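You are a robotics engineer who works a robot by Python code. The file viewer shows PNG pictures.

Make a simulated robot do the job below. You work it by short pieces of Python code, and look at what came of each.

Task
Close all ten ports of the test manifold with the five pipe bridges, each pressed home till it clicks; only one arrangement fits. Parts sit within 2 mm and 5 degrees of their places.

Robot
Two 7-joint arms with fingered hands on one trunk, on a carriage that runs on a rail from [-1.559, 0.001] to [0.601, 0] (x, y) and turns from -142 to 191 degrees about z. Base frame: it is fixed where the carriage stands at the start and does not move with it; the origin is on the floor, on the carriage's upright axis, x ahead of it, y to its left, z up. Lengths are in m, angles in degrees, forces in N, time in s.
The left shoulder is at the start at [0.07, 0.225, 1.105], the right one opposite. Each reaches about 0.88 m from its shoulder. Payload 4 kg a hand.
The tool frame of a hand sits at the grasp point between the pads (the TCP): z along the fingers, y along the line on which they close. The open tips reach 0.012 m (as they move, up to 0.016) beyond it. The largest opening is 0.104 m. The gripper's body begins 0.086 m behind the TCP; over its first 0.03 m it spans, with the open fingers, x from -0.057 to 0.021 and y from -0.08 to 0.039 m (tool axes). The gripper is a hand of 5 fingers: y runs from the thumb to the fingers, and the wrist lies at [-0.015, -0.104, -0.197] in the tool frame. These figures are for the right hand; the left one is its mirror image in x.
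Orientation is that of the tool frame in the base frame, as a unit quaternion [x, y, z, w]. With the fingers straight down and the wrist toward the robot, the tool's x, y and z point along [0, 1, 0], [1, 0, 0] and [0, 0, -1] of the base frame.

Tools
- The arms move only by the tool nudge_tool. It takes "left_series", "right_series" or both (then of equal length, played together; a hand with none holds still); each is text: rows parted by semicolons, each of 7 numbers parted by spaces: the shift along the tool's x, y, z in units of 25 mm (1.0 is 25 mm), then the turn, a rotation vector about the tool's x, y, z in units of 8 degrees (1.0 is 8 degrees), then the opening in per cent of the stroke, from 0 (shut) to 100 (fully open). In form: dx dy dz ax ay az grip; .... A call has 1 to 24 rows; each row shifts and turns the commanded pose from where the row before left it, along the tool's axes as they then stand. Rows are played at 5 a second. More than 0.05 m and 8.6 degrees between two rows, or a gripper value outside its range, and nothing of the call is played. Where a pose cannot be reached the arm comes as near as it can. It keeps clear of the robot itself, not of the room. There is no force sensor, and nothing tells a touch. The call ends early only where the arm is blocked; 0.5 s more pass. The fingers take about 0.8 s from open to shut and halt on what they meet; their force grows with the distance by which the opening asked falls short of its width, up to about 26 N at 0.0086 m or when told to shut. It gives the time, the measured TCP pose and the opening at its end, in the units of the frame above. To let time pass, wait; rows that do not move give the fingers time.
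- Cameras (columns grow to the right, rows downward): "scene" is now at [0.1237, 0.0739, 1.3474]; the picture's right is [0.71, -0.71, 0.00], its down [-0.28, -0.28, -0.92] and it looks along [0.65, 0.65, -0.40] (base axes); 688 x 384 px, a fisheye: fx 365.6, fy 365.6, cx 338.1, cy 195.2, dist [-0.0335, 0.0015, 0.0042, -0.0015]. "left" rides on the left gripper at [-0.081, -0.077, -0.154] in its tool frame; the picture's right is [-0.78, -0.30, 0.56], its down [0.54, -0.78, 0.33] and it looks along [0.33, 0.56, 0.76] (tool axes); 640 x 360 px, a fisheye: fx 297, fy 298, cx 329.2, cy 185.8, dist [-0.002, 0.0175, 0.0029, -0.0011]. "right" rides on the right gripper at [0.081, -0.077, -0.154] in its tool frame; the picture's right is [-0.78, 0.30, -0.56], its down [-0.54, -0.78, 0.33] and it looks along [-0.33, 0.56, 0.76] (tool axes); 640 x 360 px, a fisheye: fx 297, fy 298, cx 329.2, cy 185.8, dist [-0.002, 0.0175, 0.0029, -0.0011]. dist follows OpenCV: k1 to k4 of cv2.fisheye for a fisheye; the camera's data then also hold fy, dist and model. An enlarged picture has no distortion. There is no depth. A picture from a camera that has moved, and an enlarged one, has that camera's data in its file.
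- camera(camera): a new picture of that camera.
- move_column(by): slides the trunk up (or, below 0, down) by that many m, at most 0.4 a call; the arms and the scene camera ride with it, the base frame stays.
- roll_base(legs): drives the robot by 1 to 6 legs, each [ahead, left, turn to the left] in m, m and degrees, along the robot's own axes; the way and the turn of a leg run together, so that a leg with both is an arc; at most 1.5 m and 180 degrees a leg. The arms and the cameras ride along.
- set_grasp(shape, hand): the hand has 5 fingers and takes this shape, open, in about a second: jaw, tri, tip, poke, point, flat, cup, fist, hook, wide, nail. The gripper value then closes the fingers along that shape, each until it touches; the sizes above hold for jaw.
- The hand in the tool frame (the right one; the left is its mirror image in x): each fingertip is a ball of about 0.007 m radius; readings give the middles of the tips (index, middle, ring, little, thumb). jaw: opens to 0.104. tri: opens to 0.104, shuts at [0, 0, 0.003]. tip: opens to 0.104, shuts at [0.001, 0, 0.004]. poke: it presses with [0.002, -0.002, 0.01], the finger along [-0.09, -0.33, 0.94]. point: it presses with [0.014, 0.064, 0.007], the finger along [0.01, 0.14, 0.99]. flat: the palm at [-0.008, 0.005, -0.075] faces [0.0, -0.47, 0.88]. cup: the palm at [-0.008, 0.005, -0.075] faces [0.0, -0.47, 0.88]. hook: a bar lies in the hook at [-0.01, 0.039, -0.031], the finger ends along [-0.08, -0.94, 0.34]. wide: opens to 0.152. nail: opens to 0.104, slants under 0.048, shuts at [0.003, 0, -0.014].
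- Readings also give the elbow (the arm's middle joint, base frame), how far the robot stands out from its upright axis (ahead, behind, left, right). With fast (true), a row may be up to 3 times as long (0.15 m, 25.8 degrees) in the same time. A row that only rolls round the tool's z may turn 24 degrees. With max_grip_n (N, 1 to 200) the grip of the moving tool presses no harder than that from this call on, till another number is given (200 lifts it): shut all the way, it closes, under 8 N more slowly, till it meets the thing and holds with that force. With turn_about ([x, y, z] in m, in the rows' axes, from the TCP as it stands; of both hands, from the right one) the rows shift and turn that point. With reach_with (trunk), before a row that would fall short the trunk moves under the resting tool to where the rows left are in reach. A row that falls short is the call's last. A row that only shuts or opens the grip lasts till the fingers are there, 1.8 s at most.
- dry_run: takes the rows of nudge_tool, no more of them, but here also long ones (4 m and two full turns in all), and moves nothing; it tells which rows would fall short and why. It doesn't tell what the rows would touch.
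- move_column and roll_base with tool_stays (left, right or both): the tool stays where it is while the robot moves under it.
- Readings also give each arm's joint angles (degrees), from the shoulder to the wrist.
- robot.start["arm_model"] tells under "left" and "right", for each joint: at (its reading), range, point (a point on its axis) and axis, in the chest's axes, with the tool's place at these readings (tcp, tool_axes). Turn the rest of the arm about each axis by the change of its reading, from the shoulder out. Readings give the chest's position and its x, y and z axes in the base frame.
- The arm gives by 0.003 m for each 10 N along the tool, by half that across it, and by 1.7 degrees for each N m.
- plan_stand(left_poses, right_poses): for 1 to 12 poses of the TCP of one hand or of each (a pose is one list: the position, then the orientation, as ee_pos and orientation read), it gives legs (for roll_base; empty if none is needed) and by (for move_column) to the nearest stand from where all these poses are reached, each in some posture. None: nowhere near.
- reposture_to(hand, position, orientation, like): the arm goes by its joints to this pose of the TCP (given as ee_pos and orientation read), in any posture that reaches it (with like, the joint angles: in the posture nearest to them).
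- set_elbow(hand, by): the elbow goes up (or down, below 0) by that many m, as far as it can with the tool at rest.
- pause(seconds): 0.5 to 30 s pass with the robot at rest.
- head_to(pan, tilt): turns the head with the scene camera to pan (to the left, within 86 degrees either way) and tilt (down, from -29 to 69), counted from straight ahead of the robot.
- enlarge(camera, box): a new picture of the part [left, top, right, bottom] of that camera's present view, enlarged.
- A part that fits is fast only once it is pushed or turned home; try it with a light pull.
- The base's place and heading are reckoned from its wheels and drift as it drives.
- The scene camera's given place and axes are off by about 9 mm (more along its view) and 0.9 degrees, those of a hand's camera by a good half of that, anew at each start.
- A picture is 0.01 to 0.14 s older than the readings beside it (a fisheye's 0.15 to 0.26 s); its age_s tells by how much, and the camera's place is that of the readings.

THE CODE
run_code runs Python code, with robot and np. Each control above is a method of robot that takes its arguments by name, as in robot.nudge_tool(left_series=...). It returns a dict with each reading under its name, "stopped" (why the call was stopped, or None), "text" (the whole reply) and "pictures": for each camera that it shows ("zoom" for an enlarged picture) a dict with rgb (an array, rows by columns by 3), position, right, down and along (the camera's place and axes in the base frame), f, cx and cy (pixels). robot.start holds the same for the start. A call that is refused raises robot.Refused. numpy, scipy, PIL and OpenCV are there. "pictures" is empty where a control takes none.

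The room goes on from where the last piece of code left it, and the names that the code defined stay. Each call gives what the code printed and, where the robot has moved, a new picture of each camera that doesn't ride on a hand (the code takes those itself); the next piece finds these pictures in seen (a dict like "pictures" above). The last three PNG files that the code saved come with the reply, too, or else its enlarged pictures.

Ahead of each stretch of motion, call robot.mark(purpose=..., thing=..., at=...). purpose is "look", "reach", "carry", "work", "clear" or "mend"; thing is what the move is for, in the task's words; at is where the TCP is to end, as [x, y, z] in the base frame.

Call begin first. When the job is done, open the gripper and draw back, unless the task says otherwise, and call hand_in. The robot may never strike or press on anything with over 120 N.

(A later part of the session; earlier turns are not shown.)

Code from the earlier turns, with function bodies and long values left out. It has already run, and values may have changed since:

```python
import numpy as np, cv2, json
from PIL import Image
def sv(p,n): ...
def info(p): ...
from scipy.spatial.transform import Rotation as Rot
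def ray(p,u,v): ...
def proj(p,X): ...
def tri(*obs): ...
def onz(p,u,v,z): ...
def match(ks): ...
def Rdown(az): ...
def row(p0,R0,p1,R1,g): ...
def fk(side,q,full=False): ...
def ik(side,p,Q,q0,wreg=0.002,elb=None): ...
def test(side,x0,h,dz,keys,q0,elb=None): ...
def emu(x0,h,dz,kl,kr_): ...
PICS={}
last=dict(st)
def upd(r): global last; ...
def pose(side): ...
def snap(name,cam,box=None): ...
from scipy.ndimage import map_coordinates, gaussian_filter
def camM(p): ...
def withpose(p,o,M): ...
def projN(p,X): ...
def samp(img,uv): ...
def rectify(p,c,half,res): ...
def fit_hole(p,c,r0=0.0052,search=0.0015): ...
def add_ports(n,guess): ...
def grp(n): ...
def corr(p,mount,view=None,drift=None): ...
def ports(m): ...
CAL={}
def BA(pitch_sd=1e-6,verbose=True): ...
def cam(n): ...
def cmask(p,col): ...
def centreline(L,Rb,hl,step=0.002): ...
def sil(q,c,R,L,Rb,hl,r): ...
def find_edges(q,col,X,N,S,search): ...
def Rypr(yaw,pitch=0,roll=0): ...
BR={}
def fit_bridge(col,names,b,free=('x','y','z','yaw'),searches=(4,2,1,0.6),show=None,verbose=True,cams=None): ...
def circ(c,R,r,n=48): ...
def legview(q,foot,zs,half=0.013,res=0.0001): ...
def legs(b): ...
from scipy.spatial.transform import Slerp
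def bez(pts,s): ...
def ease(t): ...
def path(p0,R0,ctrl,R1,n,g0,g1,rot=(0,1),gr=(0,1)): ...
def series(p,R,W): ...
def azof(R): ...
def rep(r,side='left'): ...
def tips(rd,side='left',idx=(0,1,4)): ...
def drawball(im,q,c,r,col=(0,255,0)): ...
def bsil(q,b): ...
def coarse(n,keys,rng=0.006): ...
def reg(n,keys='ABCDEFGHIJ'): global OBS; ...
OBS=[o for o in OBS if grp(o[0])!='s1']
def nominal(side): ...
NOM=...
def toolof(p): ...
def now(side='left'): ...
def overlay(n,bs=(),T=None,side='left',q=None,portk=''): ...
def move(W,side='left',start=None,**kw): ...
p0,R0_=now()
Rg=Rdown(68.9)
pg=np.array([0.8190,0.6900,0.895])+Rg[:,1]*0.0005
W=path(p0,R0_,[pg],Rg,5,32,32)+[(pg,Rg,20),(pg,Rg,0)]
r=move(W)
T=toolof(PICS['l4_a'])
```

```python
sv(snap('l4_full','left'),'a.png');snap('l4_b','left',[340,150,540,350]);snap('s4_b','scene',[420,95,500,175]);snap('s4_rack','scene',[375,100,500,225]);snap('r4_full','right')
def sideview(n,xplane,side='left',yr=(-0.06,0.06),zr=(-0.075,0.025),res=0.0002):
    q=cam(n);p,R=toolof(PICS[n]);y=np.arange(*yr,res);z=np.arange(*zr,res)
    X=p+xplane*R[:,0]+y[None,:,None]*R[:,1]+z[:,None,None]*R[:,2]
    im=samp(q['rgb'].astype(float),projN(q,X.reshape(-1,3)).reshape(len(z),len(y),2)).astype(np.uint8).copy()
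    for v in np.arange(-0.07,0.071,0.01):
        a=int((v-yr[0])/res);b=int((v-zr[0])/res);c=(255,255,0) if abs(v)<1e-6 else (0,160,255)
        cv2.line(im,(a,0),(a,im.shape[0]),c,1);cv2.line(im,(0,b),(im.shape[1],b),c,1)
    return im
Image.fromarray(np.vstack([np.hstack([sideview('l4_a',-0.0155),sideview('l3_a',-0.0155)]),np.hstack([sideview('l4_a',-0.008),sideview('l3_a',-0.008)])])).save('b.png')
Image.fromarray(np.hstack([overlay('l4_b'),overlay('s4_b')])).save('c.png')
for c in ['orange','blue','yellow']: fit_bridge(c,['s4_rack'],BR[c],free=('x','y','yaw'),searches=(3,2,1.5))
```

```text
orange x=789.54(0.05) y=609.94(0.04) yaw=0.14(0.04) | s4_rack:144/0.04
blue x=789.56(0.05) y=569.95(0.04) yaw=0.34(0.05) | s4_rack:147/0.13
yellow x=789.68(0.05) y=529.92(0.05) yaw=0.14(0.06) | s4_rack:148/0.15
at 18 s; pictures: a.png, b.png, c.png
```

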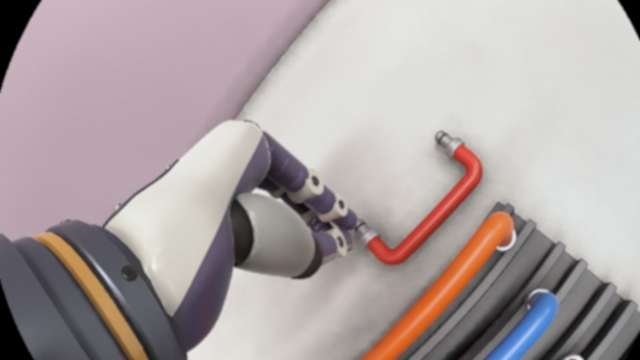

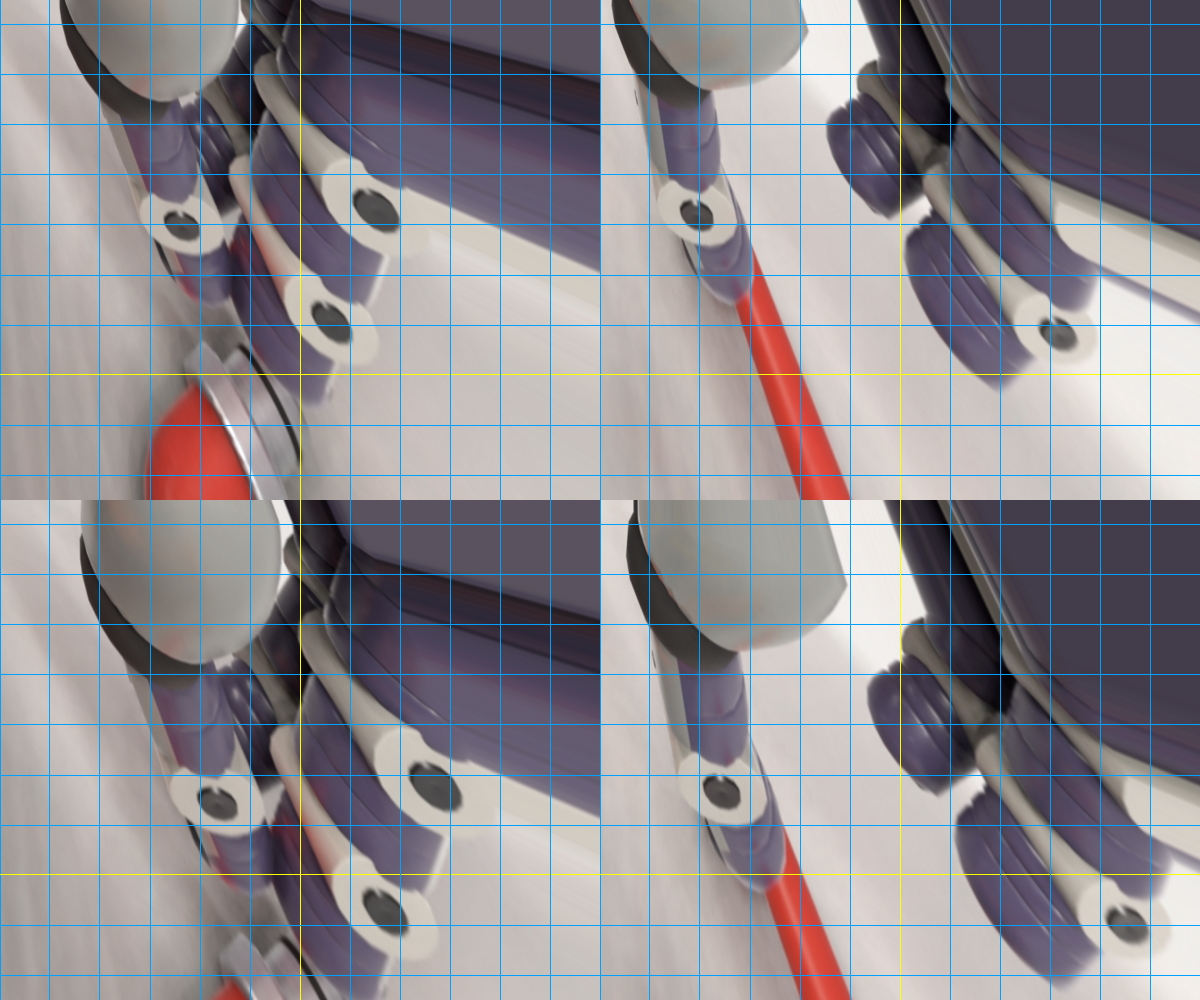

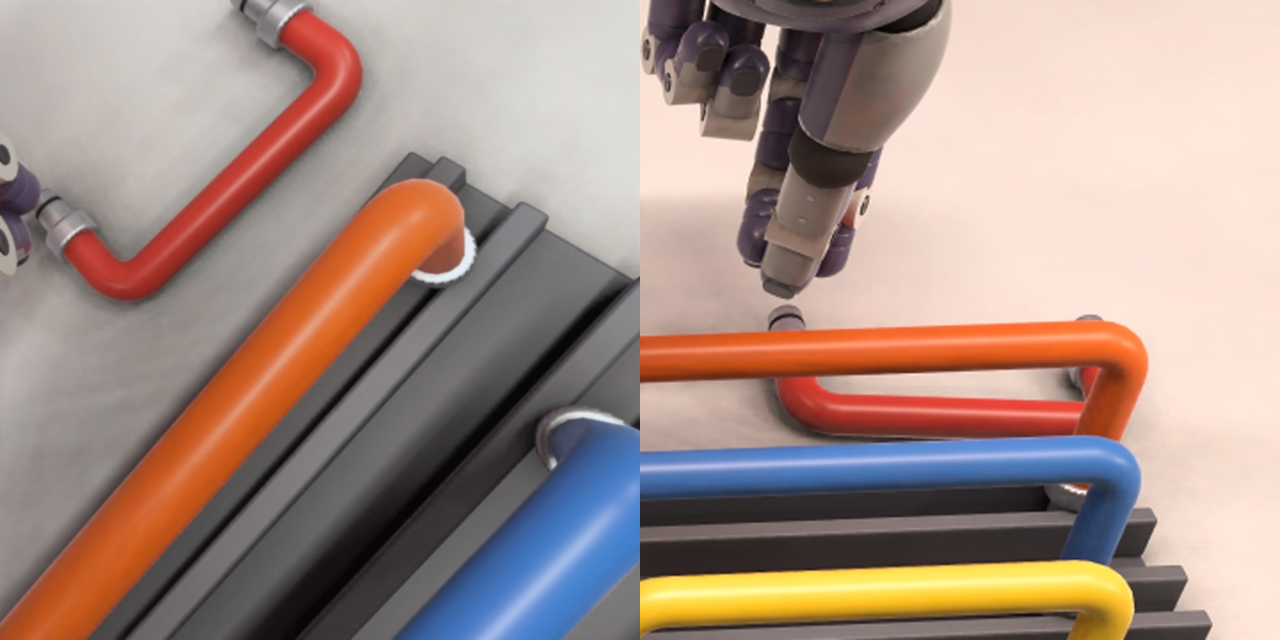

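```python
a1=onz(cam('l4_b'),125,282,0.856);a2=onz(cam('l4_b'),345,60,0.856);print(a1,a2)
c=(a1+a2)/2
b=dict(BR['red'],x=c[0],y=c[1]-0.003,z=0.856,yaw=np.degrees(np.arctan2(*(a2-a1)[[1,0]])),roll=95,pitch=0)
snap('l4_c','left',[340,110,510,280])
b=fit_bridge('red',['l4_c','s4_b'],b,free=('x','y','yaw'),searches=(6,4,2,1.5))
b=fit_bridge('red',['l4_c','s4_b'],b,free=('x','y','z','yaw','roll','pitch'),searches=(2,1.5),show='a.png')
LY=b;Rb_=Rypr(b['yaw'],b['pitch'],b['roll']);legL=legs(b)[0]-Rb_[:,2]*0.0155;print('left leg pinch',legL,'legs',legs(b))
print('rack back edge',onz(cam('l4_b'),410,153,0.854))
def chestT(): return np.array(last['chest position']),np.array(last['chest axes']).T
def ikw(side,p,R,q0,elb=None):
    c,B=chestT();q,e=ik(side,B.T@(np.array(p)-c),B.T@R,np.array(q0,float),elb=elb);pts=fk(side,q,True)[2]
    print(side,np.round(p,3),np.round(q).astype(int),'err %.2f'%e,'elbow',np.round(B@pts[3]+c,2));return q
def Rloc(R,ax,deg): return R@Rot.from_euler(ax,deg,degrees=True).as_matrix()
for tilt in (0,5,10):
    ikw('left',legL+[0,0,-0.008],Rloc(Rdown(b['yaw']),'y',tilt),last['left_joint angles'])
qf=np.array(last['right_joint angles'])+[0,0,0,0,180,0,180];qf[5]*=-1
for p,az in [((0.62,0.54,0.98),180),((0.62,0.54,0.98),150),((0.45,0.54,0.93),180),((0.83,0.379,0.888),41),((0.33,0.554,0.93),180),((0.79,0.57,0.916),90),((0.435,0.584,0.945),90),((0.42,0.494,0.945),90)]:
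    qf=ikw('right',p,Rdown(az),qf,elb=0.06)
```

```text
[0.8243 0.6642 0.856 ] [0.9117 0.6566 0.856 ]
red x=865.65(0.05) y=657.31(0.03) yaw=-6.09(0.09) | l4_c:152/0.15 s4_b:112/0.26
red x=865.49(0.06) y=657.43(0.05) z=855.87(0.09) yaw=-6.54(0.11) roll=93.77(0.67) pitch=-0.78(0.14) | l4_c:152/0.16 s4_b:112/0.20
left leg pinch [0.8225 0.6779 0.8563] legs (array([0.8208, 0.6626, 0.8553]), array([0.9102, 0.6523, 0.8565]))
rack back edge [0.8993 0.6296 0.854 ]
left [0.823 0.678 0.848] [ 83 -17 -54   7  85 -69 -69] err 2.42 elbow [0.54 0.41 1.07]
left [0.823 0.678 0.848] [ 83 -17 -56   7  86 -66 -71] err 1.16 elbow [0.54 0.4  1.07]
left [0.823 0.678 0.848] [ 81 -14 -60  14  86 -63 -69] err 0.01 elbow [0.53 0.41 1.06]
right [0.62 0.54 0.98] [100  17 -93  76 126 -66 -47] err 0.00 elbow [0.95 0.33 1.16]
right [0.62 0.54 0.98] [101  22 -92  91 102 -55  -3] err 0.00 elbow [0.98 0.31 1.16]
right [0.45 0.54 0.93] [ 101   -8 -103   61  132  -54  -44] err 0.00 elbow [0.81 0.36 1.16]
right [0.83  0.379 0.888] [ 104   41 -109  137   63 -101  131] err 0.00 elbow [1.07 0.23 1.16]
right [0.33  0.554 0.93 ] [ 93 -23 -91  45 116 -57 -40] err 3.14 elbow [0.72 0.35 1.12]
right [0.79  0.57  0.916] [ 103   36 -105  103   66  -61   64] err 0.00 elbow [1.04 0.26 1.16]
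right [0.435 0.584 0.945] [101 -19 -97  64  68 -74  76] err 0.00 elbow [0.74 0.35 1.16]
right [0.42  0.494 0.945] [101 -17 -93  82  64 -85  90] err 0.00 elbow [0.75 0.35 1.16]
at 18 s; pictures: a.png
```

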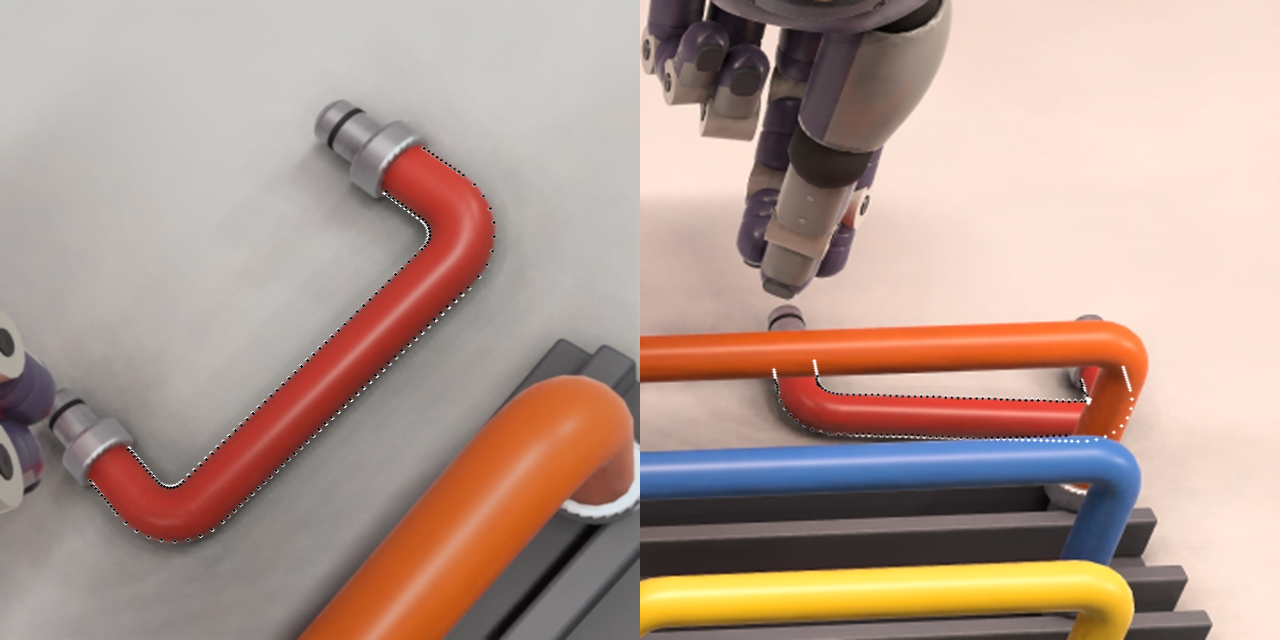

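```python
legR=legs(LY)[1]-Rb_[:,2]*0.016;print(legR)
qf=np.array([100,17,-93,76,126,-66,-47.])
for tilt in (0,8,12,16):
    R_=Rloc(Rdown(180+LY['yaw']),'y',-tilt);q_=ikw('right',legR+[0,0,-0.010],R_,qf,elb=0.03);print('   z axis',R_[:,2])
Rpick=Rloc(Rdown(180+LY['yaw']),'y',-13)
qmid=ikw('right',(0.93,0.58,1.03),Rpick,qf,elb=0.08)
q0=np.array(last['right_joint angles']);c,B=chestT()
for s in np.linspace(0,1,9):
    p,Q,pts=fk('right',q0+(qmid-q0)*s,True);print(np.round(B@p+c,2),'cam',np.round(B@(p+Q@NOM['right'][0])+c,2),'wrist',np.round(B@pts[5]+c,2))
# handover pose: bridge upright along y
Bl=Rypr(LY['yaw'],0,LY['roll']);Rrel=Bl.T@Rpick
q_=ikw('right',legR+[0,0,-0.010],Rpick,qf,elb=0.03)
for yaw in (-90,-70,-110):
    Rh=Rypr(yaw,0,0)@Rrel;print(yaw,Rh.T.round(2).tolist())
    sl=Slerp([0,1],Rot.from_matrix([Rpick,Rh]));qq=q_
    for s in (0.33,0.66,1): qq=ikw('right',np.array([0.9,0.66,0.98])*(1-s)+s*np.array([0.61,0.515,1.0]),sl(s).as_matrix(),qq,elb=0.03)
```

```text
[0.912  0.6682 0.8575]
right [0.912 0.668 0.848] [  86   10 -110    8  146  -88 -100] err 1.87 elbow [0.91 0.34 1.07]
   z axis [ 0.  0. -1.]
right [0.912 0.668 0.848] [  91   15 -127   21  164  -76 -104] err 0.12 elbow [0.94 0.33 1.1 ]
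   z axis [ 0.0159  0.1383 -0.9903]
right [0.912 0.668 0.848] [  95   20 -128   33  164  -67 -106] err 0.03 elbow [0.97 0.32 1.12]
   z axis [ 0.0237  0.2066 -0.9781]
right [0.912 0.668 0.848] [  97   23 -129   42  164  -60 -107] err 0.01 elbow [0.99 0.31 1.13]
   z axis [ 0.0314  0.2738 -0.9613]
right [0.93 0.58 1.03] [ 108   43 -101   66  134  -76  -79] err 0.00 elbow [1.07 0.22 1.18]
[1.08 0.42 1.15] cam [0.97 0.39 1.3 ] wrist [1.04 0.32 1.35]
[0.95 0.47 1.17] cam [0.95 0.41 1.35] wrist [1.04 0.35 1.34]
[0.86 0.5  1.26] cam [0.98 0.43 1.4 ] wrist [1.05 0.39 1.32]
[0.87 0.54 1.37] cam [1.05 0.48 1.4 ] wrist [1.04 0.42 1.31]
[0.95 0.61 1.41] cam [1.11 0.52 1.34] wrist [1.04 0.44 1.29]
[1.05 0.68 1.34] cam [1.12 0.54 1.25] wrist [1.04 0.47 1.28]
[1.08 0.71 1.2 ] cam [1.09 0.52 1.17] wrist [1.04 0.5  1.26]
[1.02 0.67 1.08] cam [1.03 0.49 1.14] wrist [1.03 0.52 1.24]
[0.93 0.58 1.03] cam [0.99 0.46 1.16] wrist [1.03 0.54 1.23]
right [0.912 0.668 0.848] [  95   21 -128   35  164  -65 -106] err 0.02 elbow [0.98 0.32 1.12]
-90 [[-0.16, -0.0, 0.99], [-0.0, 1.0, -0.0], [-0.99, -0.0, -0.16]]
right [0.804 0.612 0.987] [ 97  33 -97  60 148 -65 -52] err 0.00 elbow [1.03 0.28 1.13]
right [0.709 0.564 0.993] [  94   42 -102   87  164  -35  -27] err 0.02 elbow [1.07 0.24 1.12]
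right [0.61  0.515 1.   ] [  98   39 -115  113  121   16   53] err 0.01 elbow [1.06 0.25 1.13]
-70 [[-0.15, -0.05, 0.99], [-0.34, 0.94, -0.0], [-0.93, -0.34, -0.16]]
right [0.804 0.612 0.987] [ 96  28 -95  51 145 -75 -55] err 0.00 elbow [1.01 0.3  1.13]
right [0.709 0.564 0.993] [  94   33 -101   71  164  -56  -30] err 0.01 elbow [1.03 0.28 1.12]
right [0.61  0.515 1.   ] [ 79  38 -90  96 164 -25  -2] err 0.12 elbow [1.05 0.25 1.05]
-110 [[-0.15, 0.05, 0.99], [0.34, 0.94, -0.0], [-0.93, 0.34, -0.16]]
right [0.804 0.612 0.987] [ 97  38 -99  69 149 -53 -51] err 0.00 elbow [1.05 0.25 1.13]
right [0.709 0.564 0.993] [  95   47 -104  100  164  -13  -26] err 0.02 elbow [1.09 0.21 1.12]
right [0.61  0.515 1.   ] [  98   36 -115  125  162   45   16] err 0.00 elbow [1.05 0.26 1.13]
at 18 s; pictures: none, as the robot has not moved
```

```python
qw=np.array([95,21,-110,35,-16,65,74.])
qp=ikw('right',legR+[0,0,-0.010],Rpick,qw,elb=0.0)
for pm in [(0.93,0.60,1.03),(0.915,0.66,0.98)]:
    qmid=ikw('right',pm,Rpick,qp,elb=0.05)
    for s in np.linspace(0,1,9):
        p,Q,pts=fk('right',q0+(qmid-q0)*s,True);print(np.round(B@p+c,2),'cam',np.round(B@(p+Q@NOM['right'][0])+c,2),'wrist',np.round(B@pts[5]+c,2))
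for yaw in (-90,-70,-110):
    Rh=Rypr(yaw,0,0)@Rrel;print(yaw)
    sl=Slerp([0,1],Rot.from_matrix([Rpick,Rh]));qq=qp
    for s in (0.2,0.4,0.6,0.7,0.8,0.9,1): qq=ikw('right',np.array([0.9,0.66,0.98])*(1-s)+s*np.array([0.61,0.515,1.0]),sl(s).as_matrix(),qq,elb=0.0)
```

```text
right [0.912 0.668 0.848] [  92   23 -114   35  -31   67   78] err 0.00 elbow [0.98 0.31 1.1 ]
right [0.93 0.6  1.03] [100  39 -86  59 -56  82 102] err 0.00 elbow [1.06 0.25 1.15]
[1.08 0.42 1.15] cam [0.97 0.39 1.3 ] wrist [1.04 0.32 1.35]
[1.05 0.46 1.14] cam [1.   0.45 1.33] wrist [1.05 0.36 1.34]
[1.02 0.5  1.14] cam [1.04 0.5  1.33] wrist [1.05 0.39 1.33]
[1.01 0.54 1.13] cam [1.09 0.52 1.31] wrist [1.05 0.42 1.32]
[1.   0.57 1.12] cam [1.12 0.53 1.26] wrist [1.05 0.45 1.3 ]
[1.   0.59 1.1 ] cam [1.12 0.51 1.22] wrist [1.05 0.48 1.29]
[0.98 0.6  1.07] cam [1.1  0.49 1.18] wrist [1.04 0.51 1.27]
[0.96 0.6  1.05] cam [1.05 0.47 1.16] wrist [1.04 0.53 1.25]
[0.93 0.6  1.03] cam [0.99 0.48 1.16] wrist [1.03 0.56 1.23]
right [0.915 0.66  0.98 ] [ 100   26 -100   39  -44   78   90] err 0.00 elbow [1.   0.3  1.15]
[1.08 0.42 1.15] cam [0.97 0.39 1.3 ] wrist [1.04 0.32 1.35]
[1.05 0.47 1.13] cam [1.   0.47 1.32] wrist [1.05 0.37 1.34]
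[1.02 0.52 1.12] cam [1.04 0.53 1.31] wrist [1.05 0.42 1.32]
[1.   0.56 1.11] cam [1.08 0.56 1.28] wrist [1.05 0.46 1.3 ]
[0.99 0.6  1.08] cam [1.11 0.58 1.23] wrist [1.05 0.5  1.28]
[0.98 0.63 1.06] cam [1.12 0.57 1.17] wrist [1.04 0.54 1.25]
[0.97 0.64 1.03] cam [1.09 0.55 1.13] wrist [1.04 0.57 1.23]
[0.95 0.65 1.  ] cam [1.04 0.53 1.11] wrist [1.03 0.6  1.2 ]
[0.91 0.66 0.98] cam [0.98 0.54 1.11] wrist [1.02 0.62 1.18]
-90
right [0.842 0.631 0.984] [ 89  29 -77  51 -55  78 120] err 0.00 elbow [1.02 0.29 1.1 ]
right [0.784 0.602 0.988] [ 90  35 -85  65 -40  63 139] err 0.00 elbow [1.04 0.27 1.1 ]
right [0.726 0.573 0.992] [ 90  41 -93  82 -27  43 155] err 0.00 elbow [1.06 0.24 1.1 ]
right [0.697 0.558 0.994] [ 90  43 -97  90 -21  31 160] err 0.00 elbow [1.07 0.24 1.1 ]
right [0.668 0.544 0.996] [  91   44 -101   98  -11   19  161] err 0.00 elbow [1.07 0.23 1.1 ]
right [0.639 0.53  0.998] [  90   43 -103  106   18    7  142] err 0.01 elbow [1.07 0.23 1.1 ]
right [0.61  0.515 1.   ] [ 81  43 -95 113  -7  -7 172] err 0.08 elbow [1.07 0.23 1.06]
-70
right [0.842 0.631 0.984] [ 89  25 -73  45 -59  84 118] err 0.00 elbow [1.  0.3 1.1]
right [0.784 0.602 0.988] [ 89  28 -82  54 -43  76 136] err 0.00 elbow [1.01 0.29 1.1 ]
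right [0.726 0.573 0.992] [ 90  33 -91  67 -27  62 151] err 0.00 elbow [1.03 0.28 1.1 ]
right [0.697 0.558 0.994] [ 90  34 -95  74 -20  53 156] err 0.00 elbow [1.04 0.27 1.1 ]
right [0.668 0.544 0.996] [ 91  36 -99  82 -11  44 160] err 0.00 elbow [1.04 0.27 1.1 ]
right [0.639 0.53  0.998] [  91   37 -103   89   -1   35  160] err 0.00 elbow [1.05 0.26 1.1 ]
right [0.61  0.515 1.   ] [  91   37 -106   96   15   25  154] err 0.00 elbow [1.05 0.26 1.1 ]
-110
right [0.842 0.631 0.984] [ 90  33 -79  57 -52  71 122] err 0.00 elbow [1.03 0.28 1.1 ]
right [0.784 0.602 0.988] [ 90  41 -88  76 -39  49 142] err 0.00 elbow [1.07 0.24 1.1 ]
right [0.726 0.573 0.992] [ 90  47 -96  95 -31  23 160] err 0.00 elbow [1.09 0.22 1.1 ]
right [0.697 0.558 0.994] [  91   48 -100  104  -32    8  172] err 0.00 elbow [1.09 0.21 1.1 ]
right [0.668 0.544 0.996] [  91   47 -103  112  -16   -8  167] err 0.00 elbow [1.09 0.21 1.1 ]
right [0.639 0.53  0.998] [  88   45 -102  119  -12  -24  172] err 0.03 elbow [1.08 0.23 1.09]
right [0.61  0.515 1.   ] [ 78  40 -94 125  -7 -41 172] err 0.11 elbow [1.06 0.24 1.05]
at 18 s; pictures: none, as the robot has not moved
```

```python
p0,R0_=now();wait=np.array([0.60,0.55,1.08])
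W=path(p0,R0_,[(0.82,0.69,1.03),(0.72,0.62,1.08),wait],Rdown(22),13,0,35,rot=(0.15,1),gr=(0.3,0.85))
print(robot.dry_run(left_series=series(p0,R0_,W))['text'])
robot.mark(purpose='mend',thing='red pipe bridge (left hand to the handover place)',at=wait.tolist())
r=move(W);print(r['left_fingertips'])
sv(snap('l5_full','left'),'a.png')
snap('s5_b','scene',[420,95,500,175])
```

```text
every row is in reach
left fingertips at the last pose, as now bent (base frame): [[0.607, 0.541, 1.076], [0.6, 0.557, 1.077], [0.586, 0.568, 1.137], [0.581, 0.578, 1.143], [0.598, 0.547, 1.078]]
t 21.0 stopped None left [0.6007 0.5477 1.0785] az 22.02 z axis [-0.0017  0.0011 -1.    ] w 0.0366 elbow [0.2253, 0.4254, 1.144] q [96.9, 39.0, -69.1, 97.9, 95.9, -77.4, 5.3] chest [0.5698, -0.0005, 1.1031]
 aim [0.6  0.55 1.08] at [0.6016 0.5485 1.08  ] diff mm [ 1.59 -1.51  0.01] rot [-0.01  0.24 -0.06]
[[-0.0093, 0.0251, 0.0043], [0.0092, 0.025, 0.0041], [0.0246, -0.0067, -0.0548], [0.0359, -0.0097, -0.0618], [0.0004, -0.0255, 0.0034]]
at 21 s; pictures: scene, a.png
```

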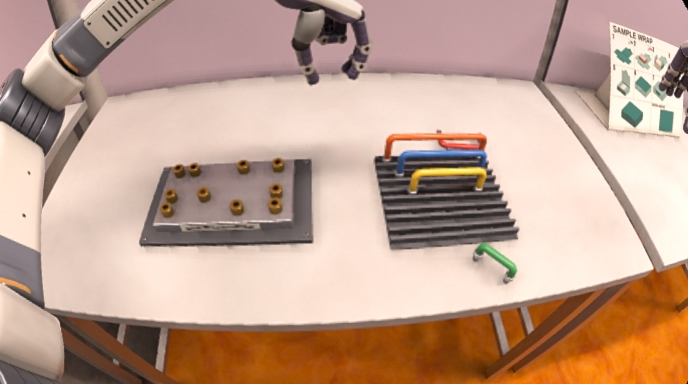

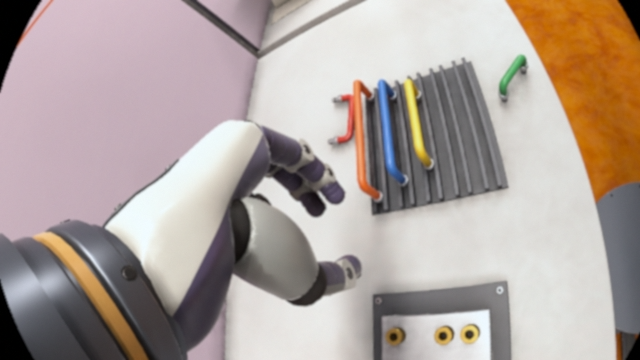

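```python
snap('s5_h','scene',[285,0,385,100]);snap('l5_man','left',[365,270,525,360]);snap('l5_rack','left',[320,55,470,215]);snap('l5_green','left',[485,45,545,105])
pre=np.array([0.925,0.655,0.99])
qmid=ikw('right',pre,Rpick,qp,elb=0.04)
robot.mark(purpose='mend',thing='red pipe bridge (fallen over)',at=(legR+[0,0,-0.01]).tolist())
r=upd(robot.set_grasp(shape='nail',hand='right'));print(r['right_fingertips'],r['right_width'])
r=upd(robot.reposture_to(hand='right',position=pre.tolist(),orientation=Rot.from_matrix(Rpick).as_quat().tolist(),like=[float(v) for v in qmid]));rep(r,'right')
a,A=now('right');print(a,np.degrees(Rot.from_matrix(A@Rpick.T).as_rotvec()))
sv(snap('r6_full','right'),'a.png');sv(PICS['s5_h'],'b.png')
```

```text
right [0.925 0.655 0.99 ] [ 98  27 -90  38 -52  82  91] err 0.00 elbow [1.   0.3  1.14]
[[-0.0003, 0.0584, 0.0021], [-0.0095, -0.0026, -0.0422], [-0.0255, -0.007, -0.0525], [-0.0356, -0.0092, -0.0553], [-0.0002, -0.0592, 0.0021]] 0.0976
t 26.9 stopped None right [0.9249 0.6549 0.9912] az 173.41 z axis [ 0.0229  0.2252 -0.974 ] w 0.0976 elbow [1.004, 0.2959, 1.1459] q [97.2, 27.3, -89.9, 38.7, -52.6, 81.5, 91.4] chest [0.5702, -0.0009, 1.1068]
[0.9217 0.6555 0.9896] [0.1493 0.2647 0.055 ]
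at 27 s; pictures: scene, a.png, b.png
```

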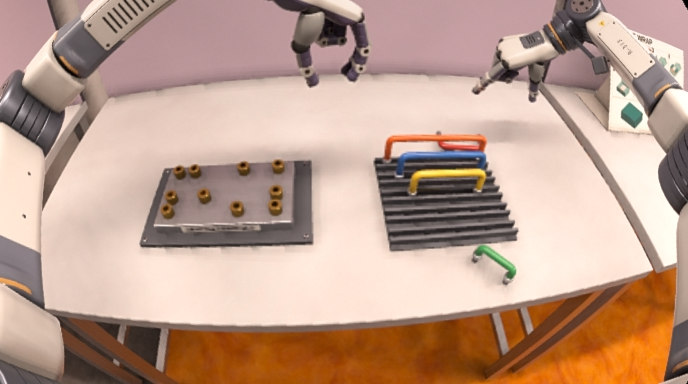

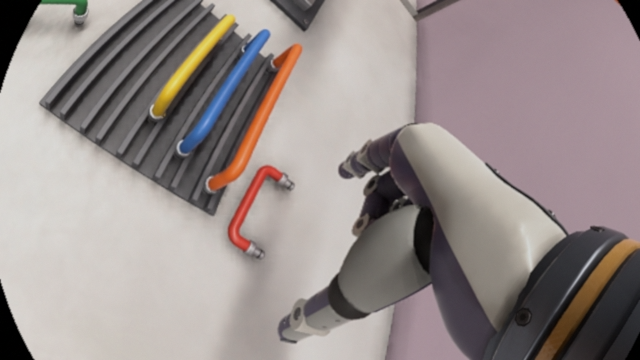

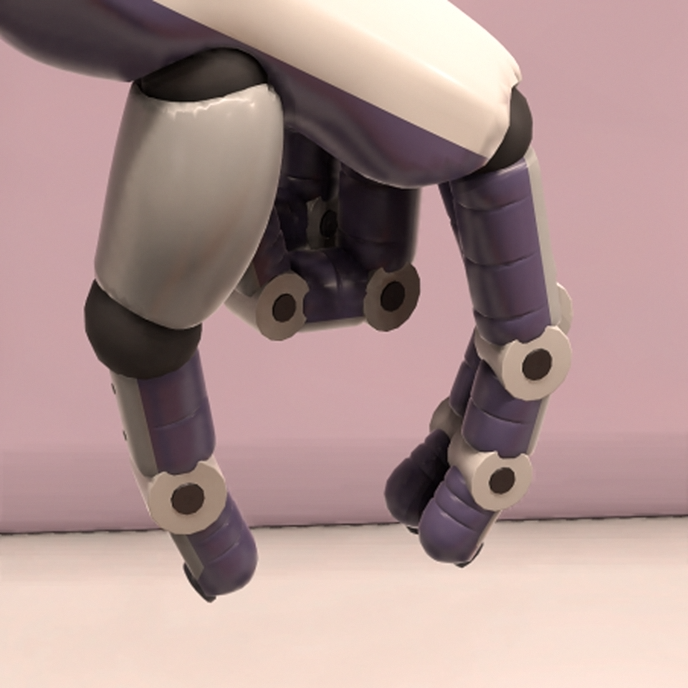

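```python
snap('r6_red','right',[205,150,325,270]);snap('r6_rack','right',[140,5,320,205])
b6=fit_bridge('red',['r6_red'],LY,free=('x','y','yaw'),searches=(6,4,2,1.5))
fit_bridge('red',['r6_red'],b6,free=('x','y','z','yaw'),searches=(2,1.5))
fit_bridge('orange',['r6_rack'],BR['orange'],free=('x','y','z','yaw'),searches=(6,4,2,1.5))
fit_bridge('red',['l5_rack'],LY,free=('x','y','yaw'),searches=(6,4,2,1.5))
def pinchpt(b,end=1,d=0.016): return legs(b)[end]-Rypr(b['yaw'],b['pitch'],b['roll'])[:,2]*d
lp=pinchpt(b6);print(lp)
p0,R0_=now('right');hover=lp+[0,0,0.028]
W=path(p0,R0_,[(hover+[0,0,0.04]),hover],Rpick,7,100,22,gr=(0,0.85))+[(hover,Rpick,22)]
print(robot.dry_run(right_series=series(p0,R0_,W))['text'])
```

```text
red x=863.77(0.13) y=656.38(0.04) yaw=-6.42(0.09) | r6_red:152/0.22
red x=864.98(0.11) y=655.09(0.10) z=858.88(0.22) yaw=-6.51(0.10) | r6_red:152/0.16
orange x=788.41(0.31) y=608.68(0.13) z=919.55(0.39) yaw=0.10(0.03) | r6_rack:123/0.04
red x=865.89(0.09) y=655.81(0.08) yaw=-6.53(0.19) | l5_rack:139/0.37
[0.9103 0.6672 0.8575]
every row is in reach
right fingertips at the last pose, as now bent (base frame): [[0.856, 0.674, 0.884], [0.917, 0.664, 0.934], [0.922, 0.678, 0.945], [0.925, 0.687, 0.954], [0.973, 0.66, 0.884]]
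at 31 s; pictures: scene, 115_zoom.png, 116_zoom.png
```

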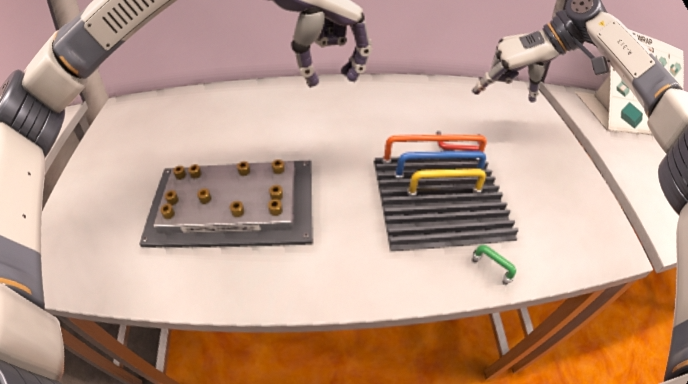

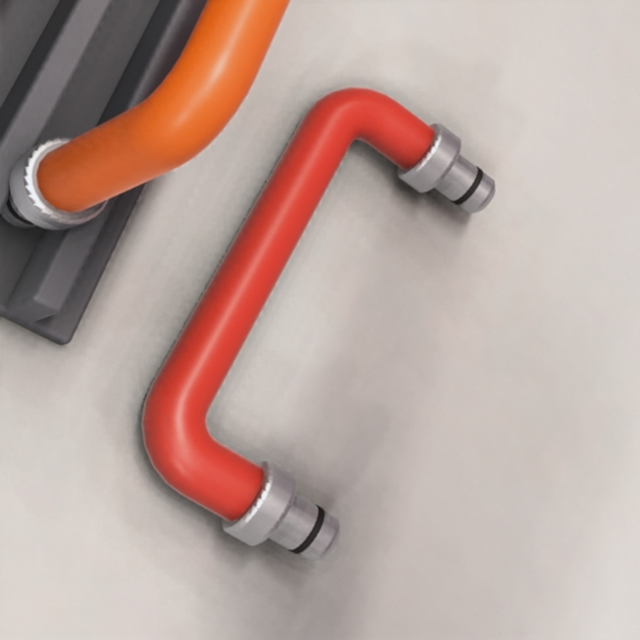

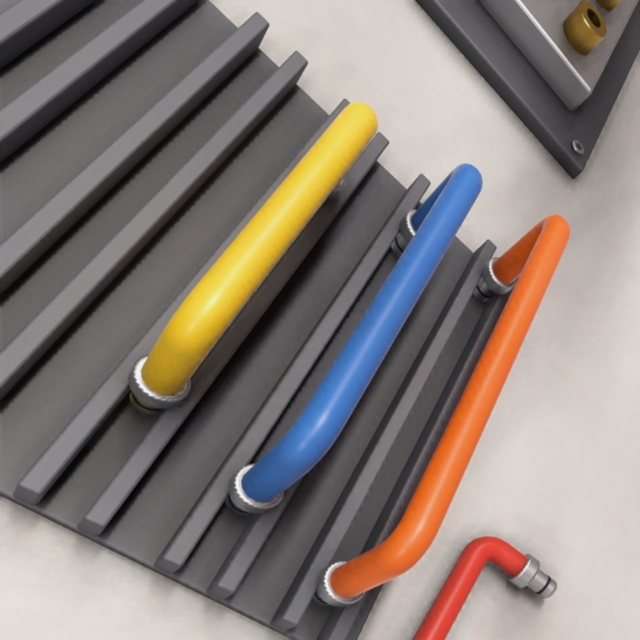

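```python
print(now('right')[0],p0)
snap('r7_red','right',[205,150,325,270]);snap('r7_rack','right',[140,5,320,205])
print(PICS['r6_red']['position'],PICS['r7_red']['position'])
b6=fit_bridge('red',['r7_red'],LY,free=('x','y','yaw'),searches=(6,4,2,1.5))
fit_bridge('red',['r7_red'],b6,free=('x','y','z','yaw'),searches=(2,1.5))
fit_bridge('orange',['r7_rack'],BR['orange'],free=('x','y','z','yaw'),searches=(6,4,2,1.5))
r=robot.dry_run(right_series='0 0 0 0 0 0 100');print(r['text'])
a,A=now('right');print([a+A@np.array(t) for t in last['right_fingertips']])
c,B=chestT();p,Q=fk('right',last['right_joint angles']);print('fk',B@p+c)
```

```text
[0.9221 0.6555 0.9894] [0.9221 0.6555 0.9894]
[0.9867 0.5335 1.1207] [0.9867 0.5335 1.1207]
red x=863.78(0.13) y=656.38(0.03) yaw=-6.41(0.09) | r7_red:152/0.22
red x=864.99(0.11) y=655.09(0.10) z=858.88(0.22) yaw=-6.52(0.10) | r7_red:152/0.16
orange x=788.44(0.31) y=608.68(0.13) z=919.58(0.39) yaw=0.10(0.03) | r7_rack:123/0.04
every row is in reach
right fingertips at the last pose, as now bent (base frame): [[0.867, 0.662, 0.988], [0.929, 0.653, 1.038], [0.933, 0.666, 1.049], [0.936, 0.675, 1.058], [0.985, 0.649, 0.988]]
[array([0.8641, 0.6628, 0.9877]), array([0.9258, 0.6525, 1.0373]), array([0.9305, 0.6665, 1.0486]), array([0.9342, 0.6749, 1.0569]), array([0.9822, 0.6492, 0.9874])]
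fk [0.9236 0.6551 0.9911]
at 35 s; pictures: scene, 121_zoom.png, 122_zoom.png
```

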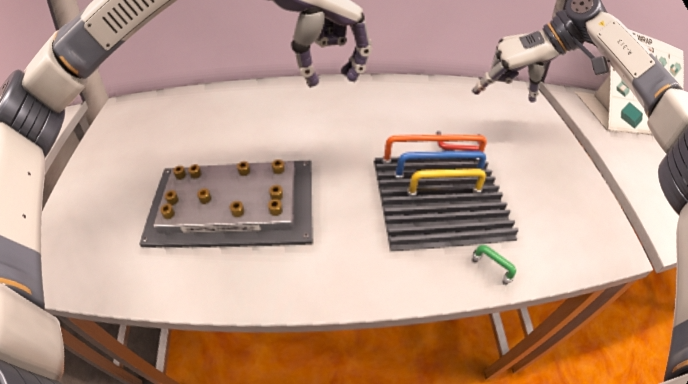

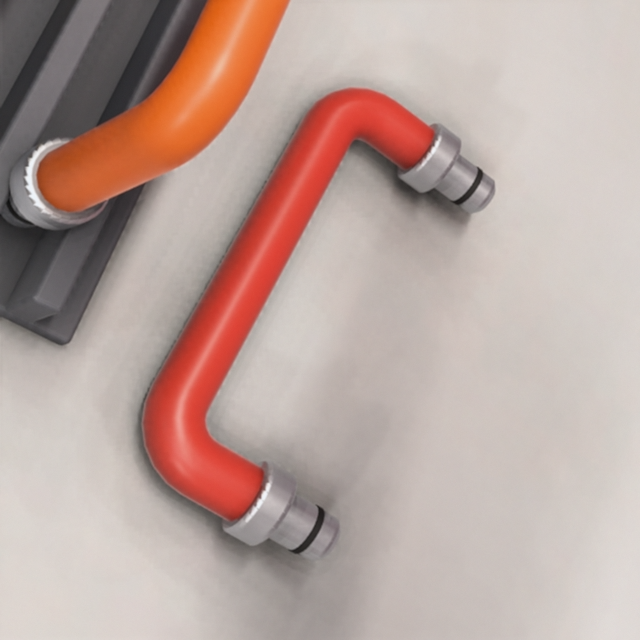

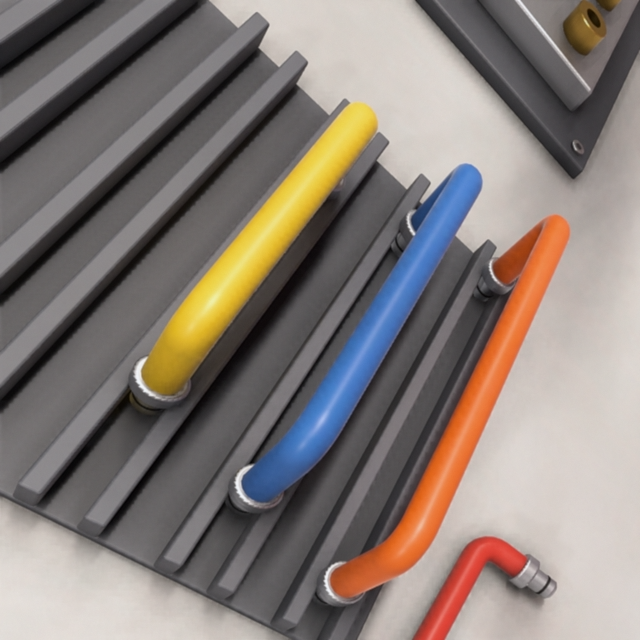

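```python
robot.mark(purpose='mend',thing='red pipe bridge (fallen over)',at=(lp+[0,0,-0.01]).tolist())
p0,R0_=now('right');hover=lp+[0,0,0.022]
W=path(p0,R0_,[(hover+[0,0,0.04]),hover],Rpick,7,100,22,gr=(0,0.85))+[(hover,Rpick,22)]*2
r=move(W,'right');print(r['right_fingertips'])
```

```text
t 37.1 stopped None right [0.9137 0.6671 0.8803] az 173.43 z axis [ 0.0311  0.2249 -0.9739] w 0.0227 elbow [0.9922, 0.3038, 1.0905] q [87.2, 25.2, -90.0, 37.1, -53.9, 73.4, 85.8] chest [0.5705, -0.0008, 1.1068]
 aim [0.9103 0.6672 0.8795] at [0.9127 0.6673 0.8792] diff mm [ 2.48  0.08 -0.38] rot [ 0.06 -0.31  0.11]
[[0.0019, 0.0184, -0.0138], [-0.0094, -0.0028, -0.0475], [-0.025, -0.0069, -0.055], [-0.0359, -0.0082, -0.062], [0.0027, -0.0188, -0.0151]]
at 37 s; pictures: scene
```

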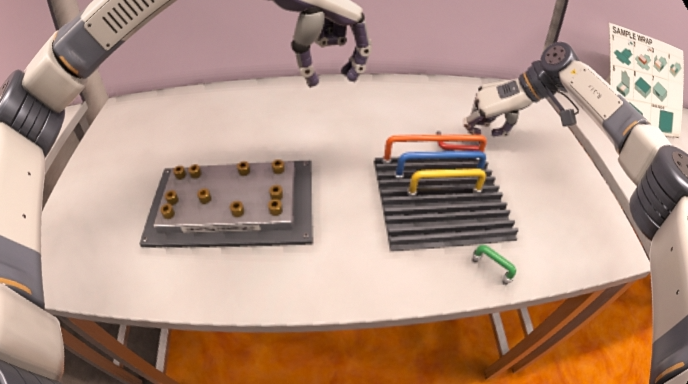

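```python
snap('r8_red','right',[215,150,395,330]);snap('s8_red','scene',[440,85,520,165]);snap('l8_red','left',[310,60,390,140])
T=toolof(PICS['r8_red']);print(T[0],azof(T[1]))
b8=fit_bridge('red',['r8_red'],LY,free=('x','y','yaw'),searches=(6,4,2,1.5))
print('pinch in tool',T[1].T@(pinchpt(b8)-T[0]))
def overlay(n,bs=(),T=None,side='left',q=None,portk='',idx=(0,1,4)):
    q=q or cam(n);im=q['rgb'].copy()
    if T is not None:
        for i in idx: drawball(im,q,T[0]+T[1]@np.array(last[side+'_fingertips'][i]),0.007)
    for b in bs:
        for u in projN(q,bsil(q,b)[0]): cv2.circle(im,tuple(np.round(u*16).astype(int)),16,(0,255,255),-1,cv2.LINE_AA,4)
    for k in portk: cv2.polylines(im,[np.round(projN(q,circ(CAL['P'][k],np.eye(3),0.0053))*16).astype(np.int32)],False,(255,0,255),1,cv2.LINE_AA,4)
    return cv2.resize(im,(640,640))
Image.fromarray(np.hstack([overlay('r8_red',[b8],T,'right',idx=(0,4)),overlay('s8_red',[LY],T,'right',idx=(0,4)),overlay('l8_red',[LY],T,'right',idx=(0,4))])).save('a.png')
```

```text
[0.9127 0.6673 0.8792] 173.57045634587422
red x=865.88(0.07) y=656.25(0.05) yaw=-6.54(0.14) | r8_red:119/0.19
pinch in tool [0.0052 0.0004 0.021 ]
at 37 s; pictures: a.png
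```

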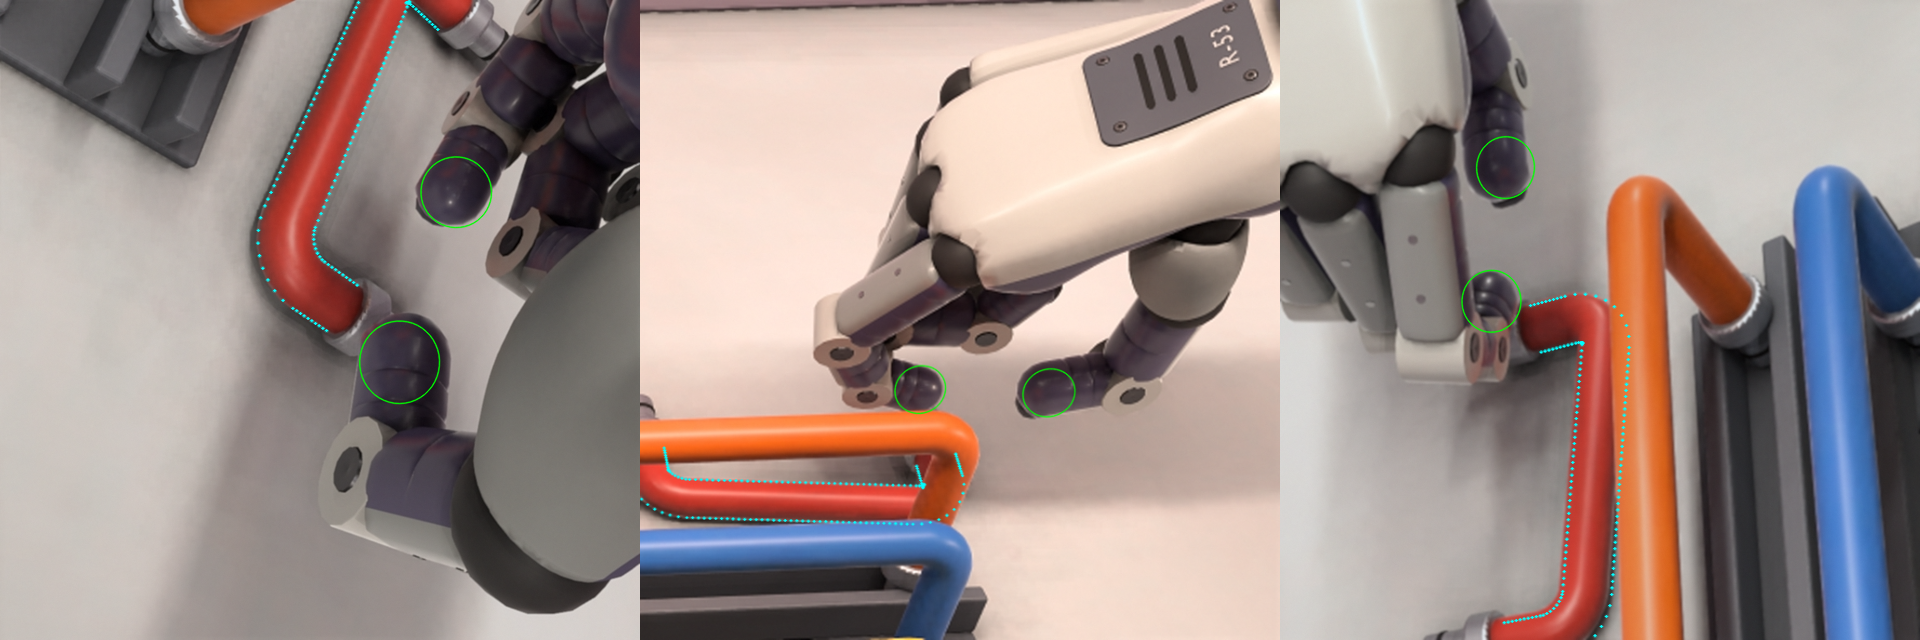

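```python
p0,R0_=now('right');mid=np.array([0.0023,-0.0002,-0.0145])
g=pinchpt(b8,1,0.0165);g[2]=0.856;pg=g-R0_@mid;print(pg)
W=path(p0,R0_,[pg],R0_,5,22,22)+[(pg,R0_,22),(pg,R0_,0)]
robot.mark(purpose='mend',thing='red pipe bridge (fallen over)',at=pg.tolist())
r=move(W,'right',max_grip_n=5);print(r['right_fingertips'])
snap('r9_red','right',[235,160,395,320]);snap('l9_red','left',[310,60,390,140])
T=toolof(PICS['r9_red'])
Image.fromarray(np.hstack([overlay('r9_red',[b8],T,'right',idx=(0,4)),overlay('l9_red',[LY],T,'right',idx=(0,4))])).save('a.png')
```

```text
[0.9129 0.673  0.8424]
t 39.3 stopped None right [0.9112 0.6711 0.8441] az 173.46 z axis [ 0.027   0.2265 -0.9736] w 0.0124 elbow [0.9799, 0.3137, 1.0734] q [83.9, 22.2, -89.5, 31.5, -53.5, 72.5, 81.7] chest [0.5701, -0.0014, 1.1068]
 aim [0.9129 0.673  0.8424] at [0.9109 0.6715 0.8451] diff mm [-2.08 -1.53  2.7 ] rot [0.   0.31 0.03]
[[0.003, 0.0124, -0.0142], [-0.0091, -0.0044, -0.0463], [-0.025, -0.0069, -0.055], [-0.0359, -0.0082, -0.062], [0.0017, -0.0141, -0.0148]]
at 39 s; pictures: scene, a.png
```

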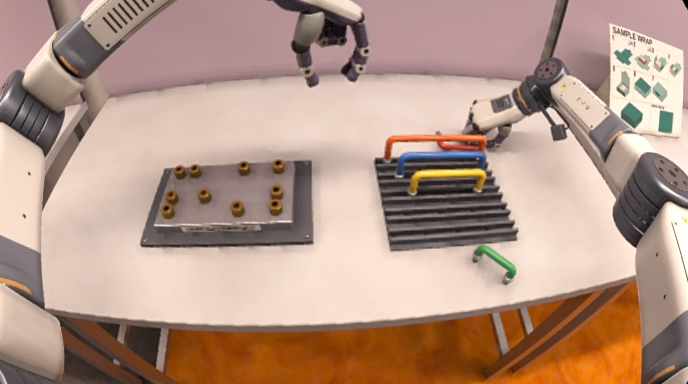

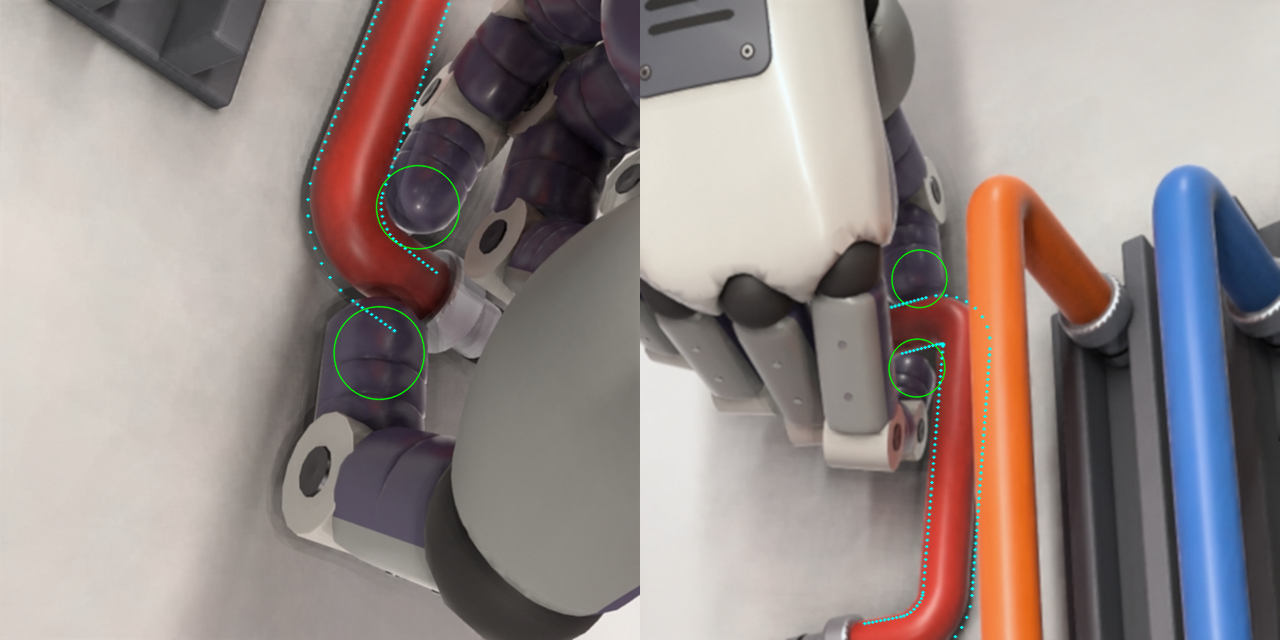

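```python
snap('r10_a','right',[290,205,360,275]);snap('l10_a','left',[330,72,375,117])
Image.fromarray(np.hstack([overlay('r10_a'),overlay('l10_a')])).save('a.png')
print(now('right')[0])
```

```text
[0.9109 0.6715 0.8451]
at 39 s; pictures: a.png
```

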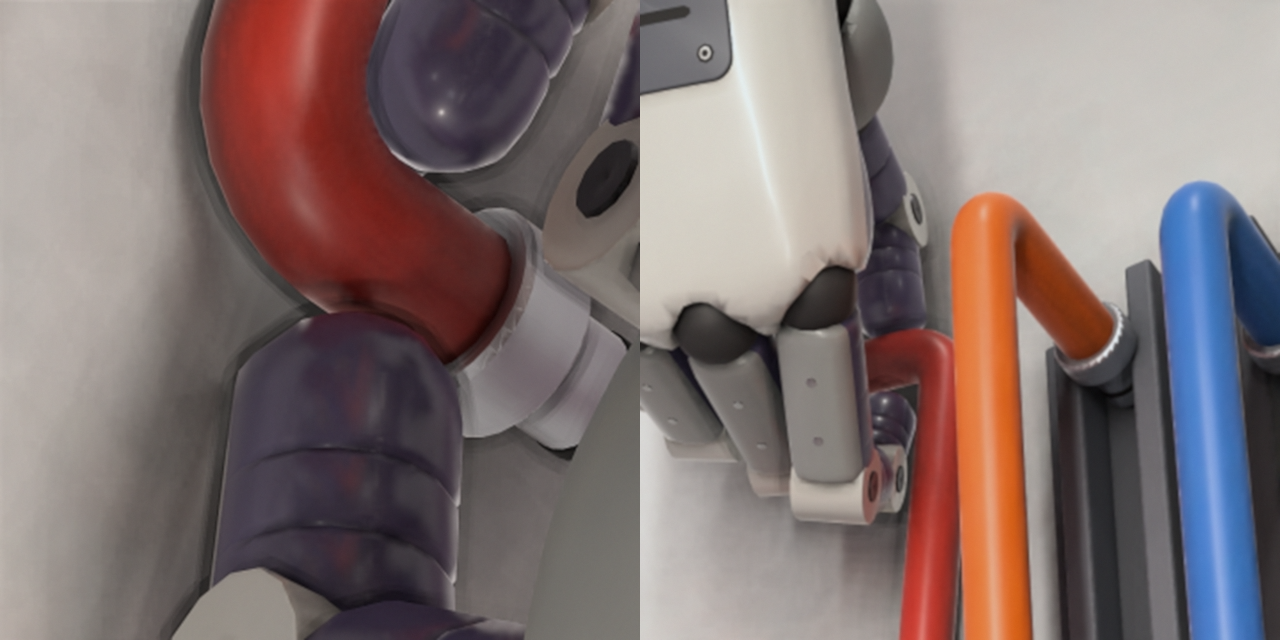

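```python
p0,R0_=now('right')
W=[(p0+[0,0,z],R0_,0) for z in (0.002,0.002,0.002,0.005,0.011,0.019,0.027,0.035)]
robot.mark(purpose='mend',thing='red pipe bridge (fallen over)',at=(p0+[0,0,0.035]).tolist())
r=move(W,'right',max_grip_n=5);print(r['right_fingertips'])
snap('r11_red','right',[235,130,405,300]);snap('l11_red','left',[310,60,390,140]);snap('s11_red','scene',[430,85,510,165])
Image.fromarray(np.hstack([overlay('r11_red'),overlay('l11_red'),overlay('s11_red')])).save('a.png')
```

```text
t 41.3 stopped None right [0.9135 0.6723 0.8774] az 173.52 z axis [ 0.0309  0.2248 -0.9739] w 0.0066 elbow [0.9821, 0.3087, 1.0912] q [86.9, 23.4, -89.5, 33.5, -54.0, 74.4, 84.4] chest [0.5704, -0.0009, 1.1068]
 aim [0.9109 0.6715 0.8801] at [0.9124 0.6716 0.8783] diff mm [ 1.57  0.14 -1.84] rot [ 0.   -0.23 -0.02]
[[0.0048, 0.008, -0.0127], [-0.0085, -0.0036, -0.0532], [-0.025, -0.0067, -0.0603], [-0.0368, -0.0066, -0.0665], [0.0031, -0.0154, -0.0147]]
at 41 s; pictures: scene, a.png
```

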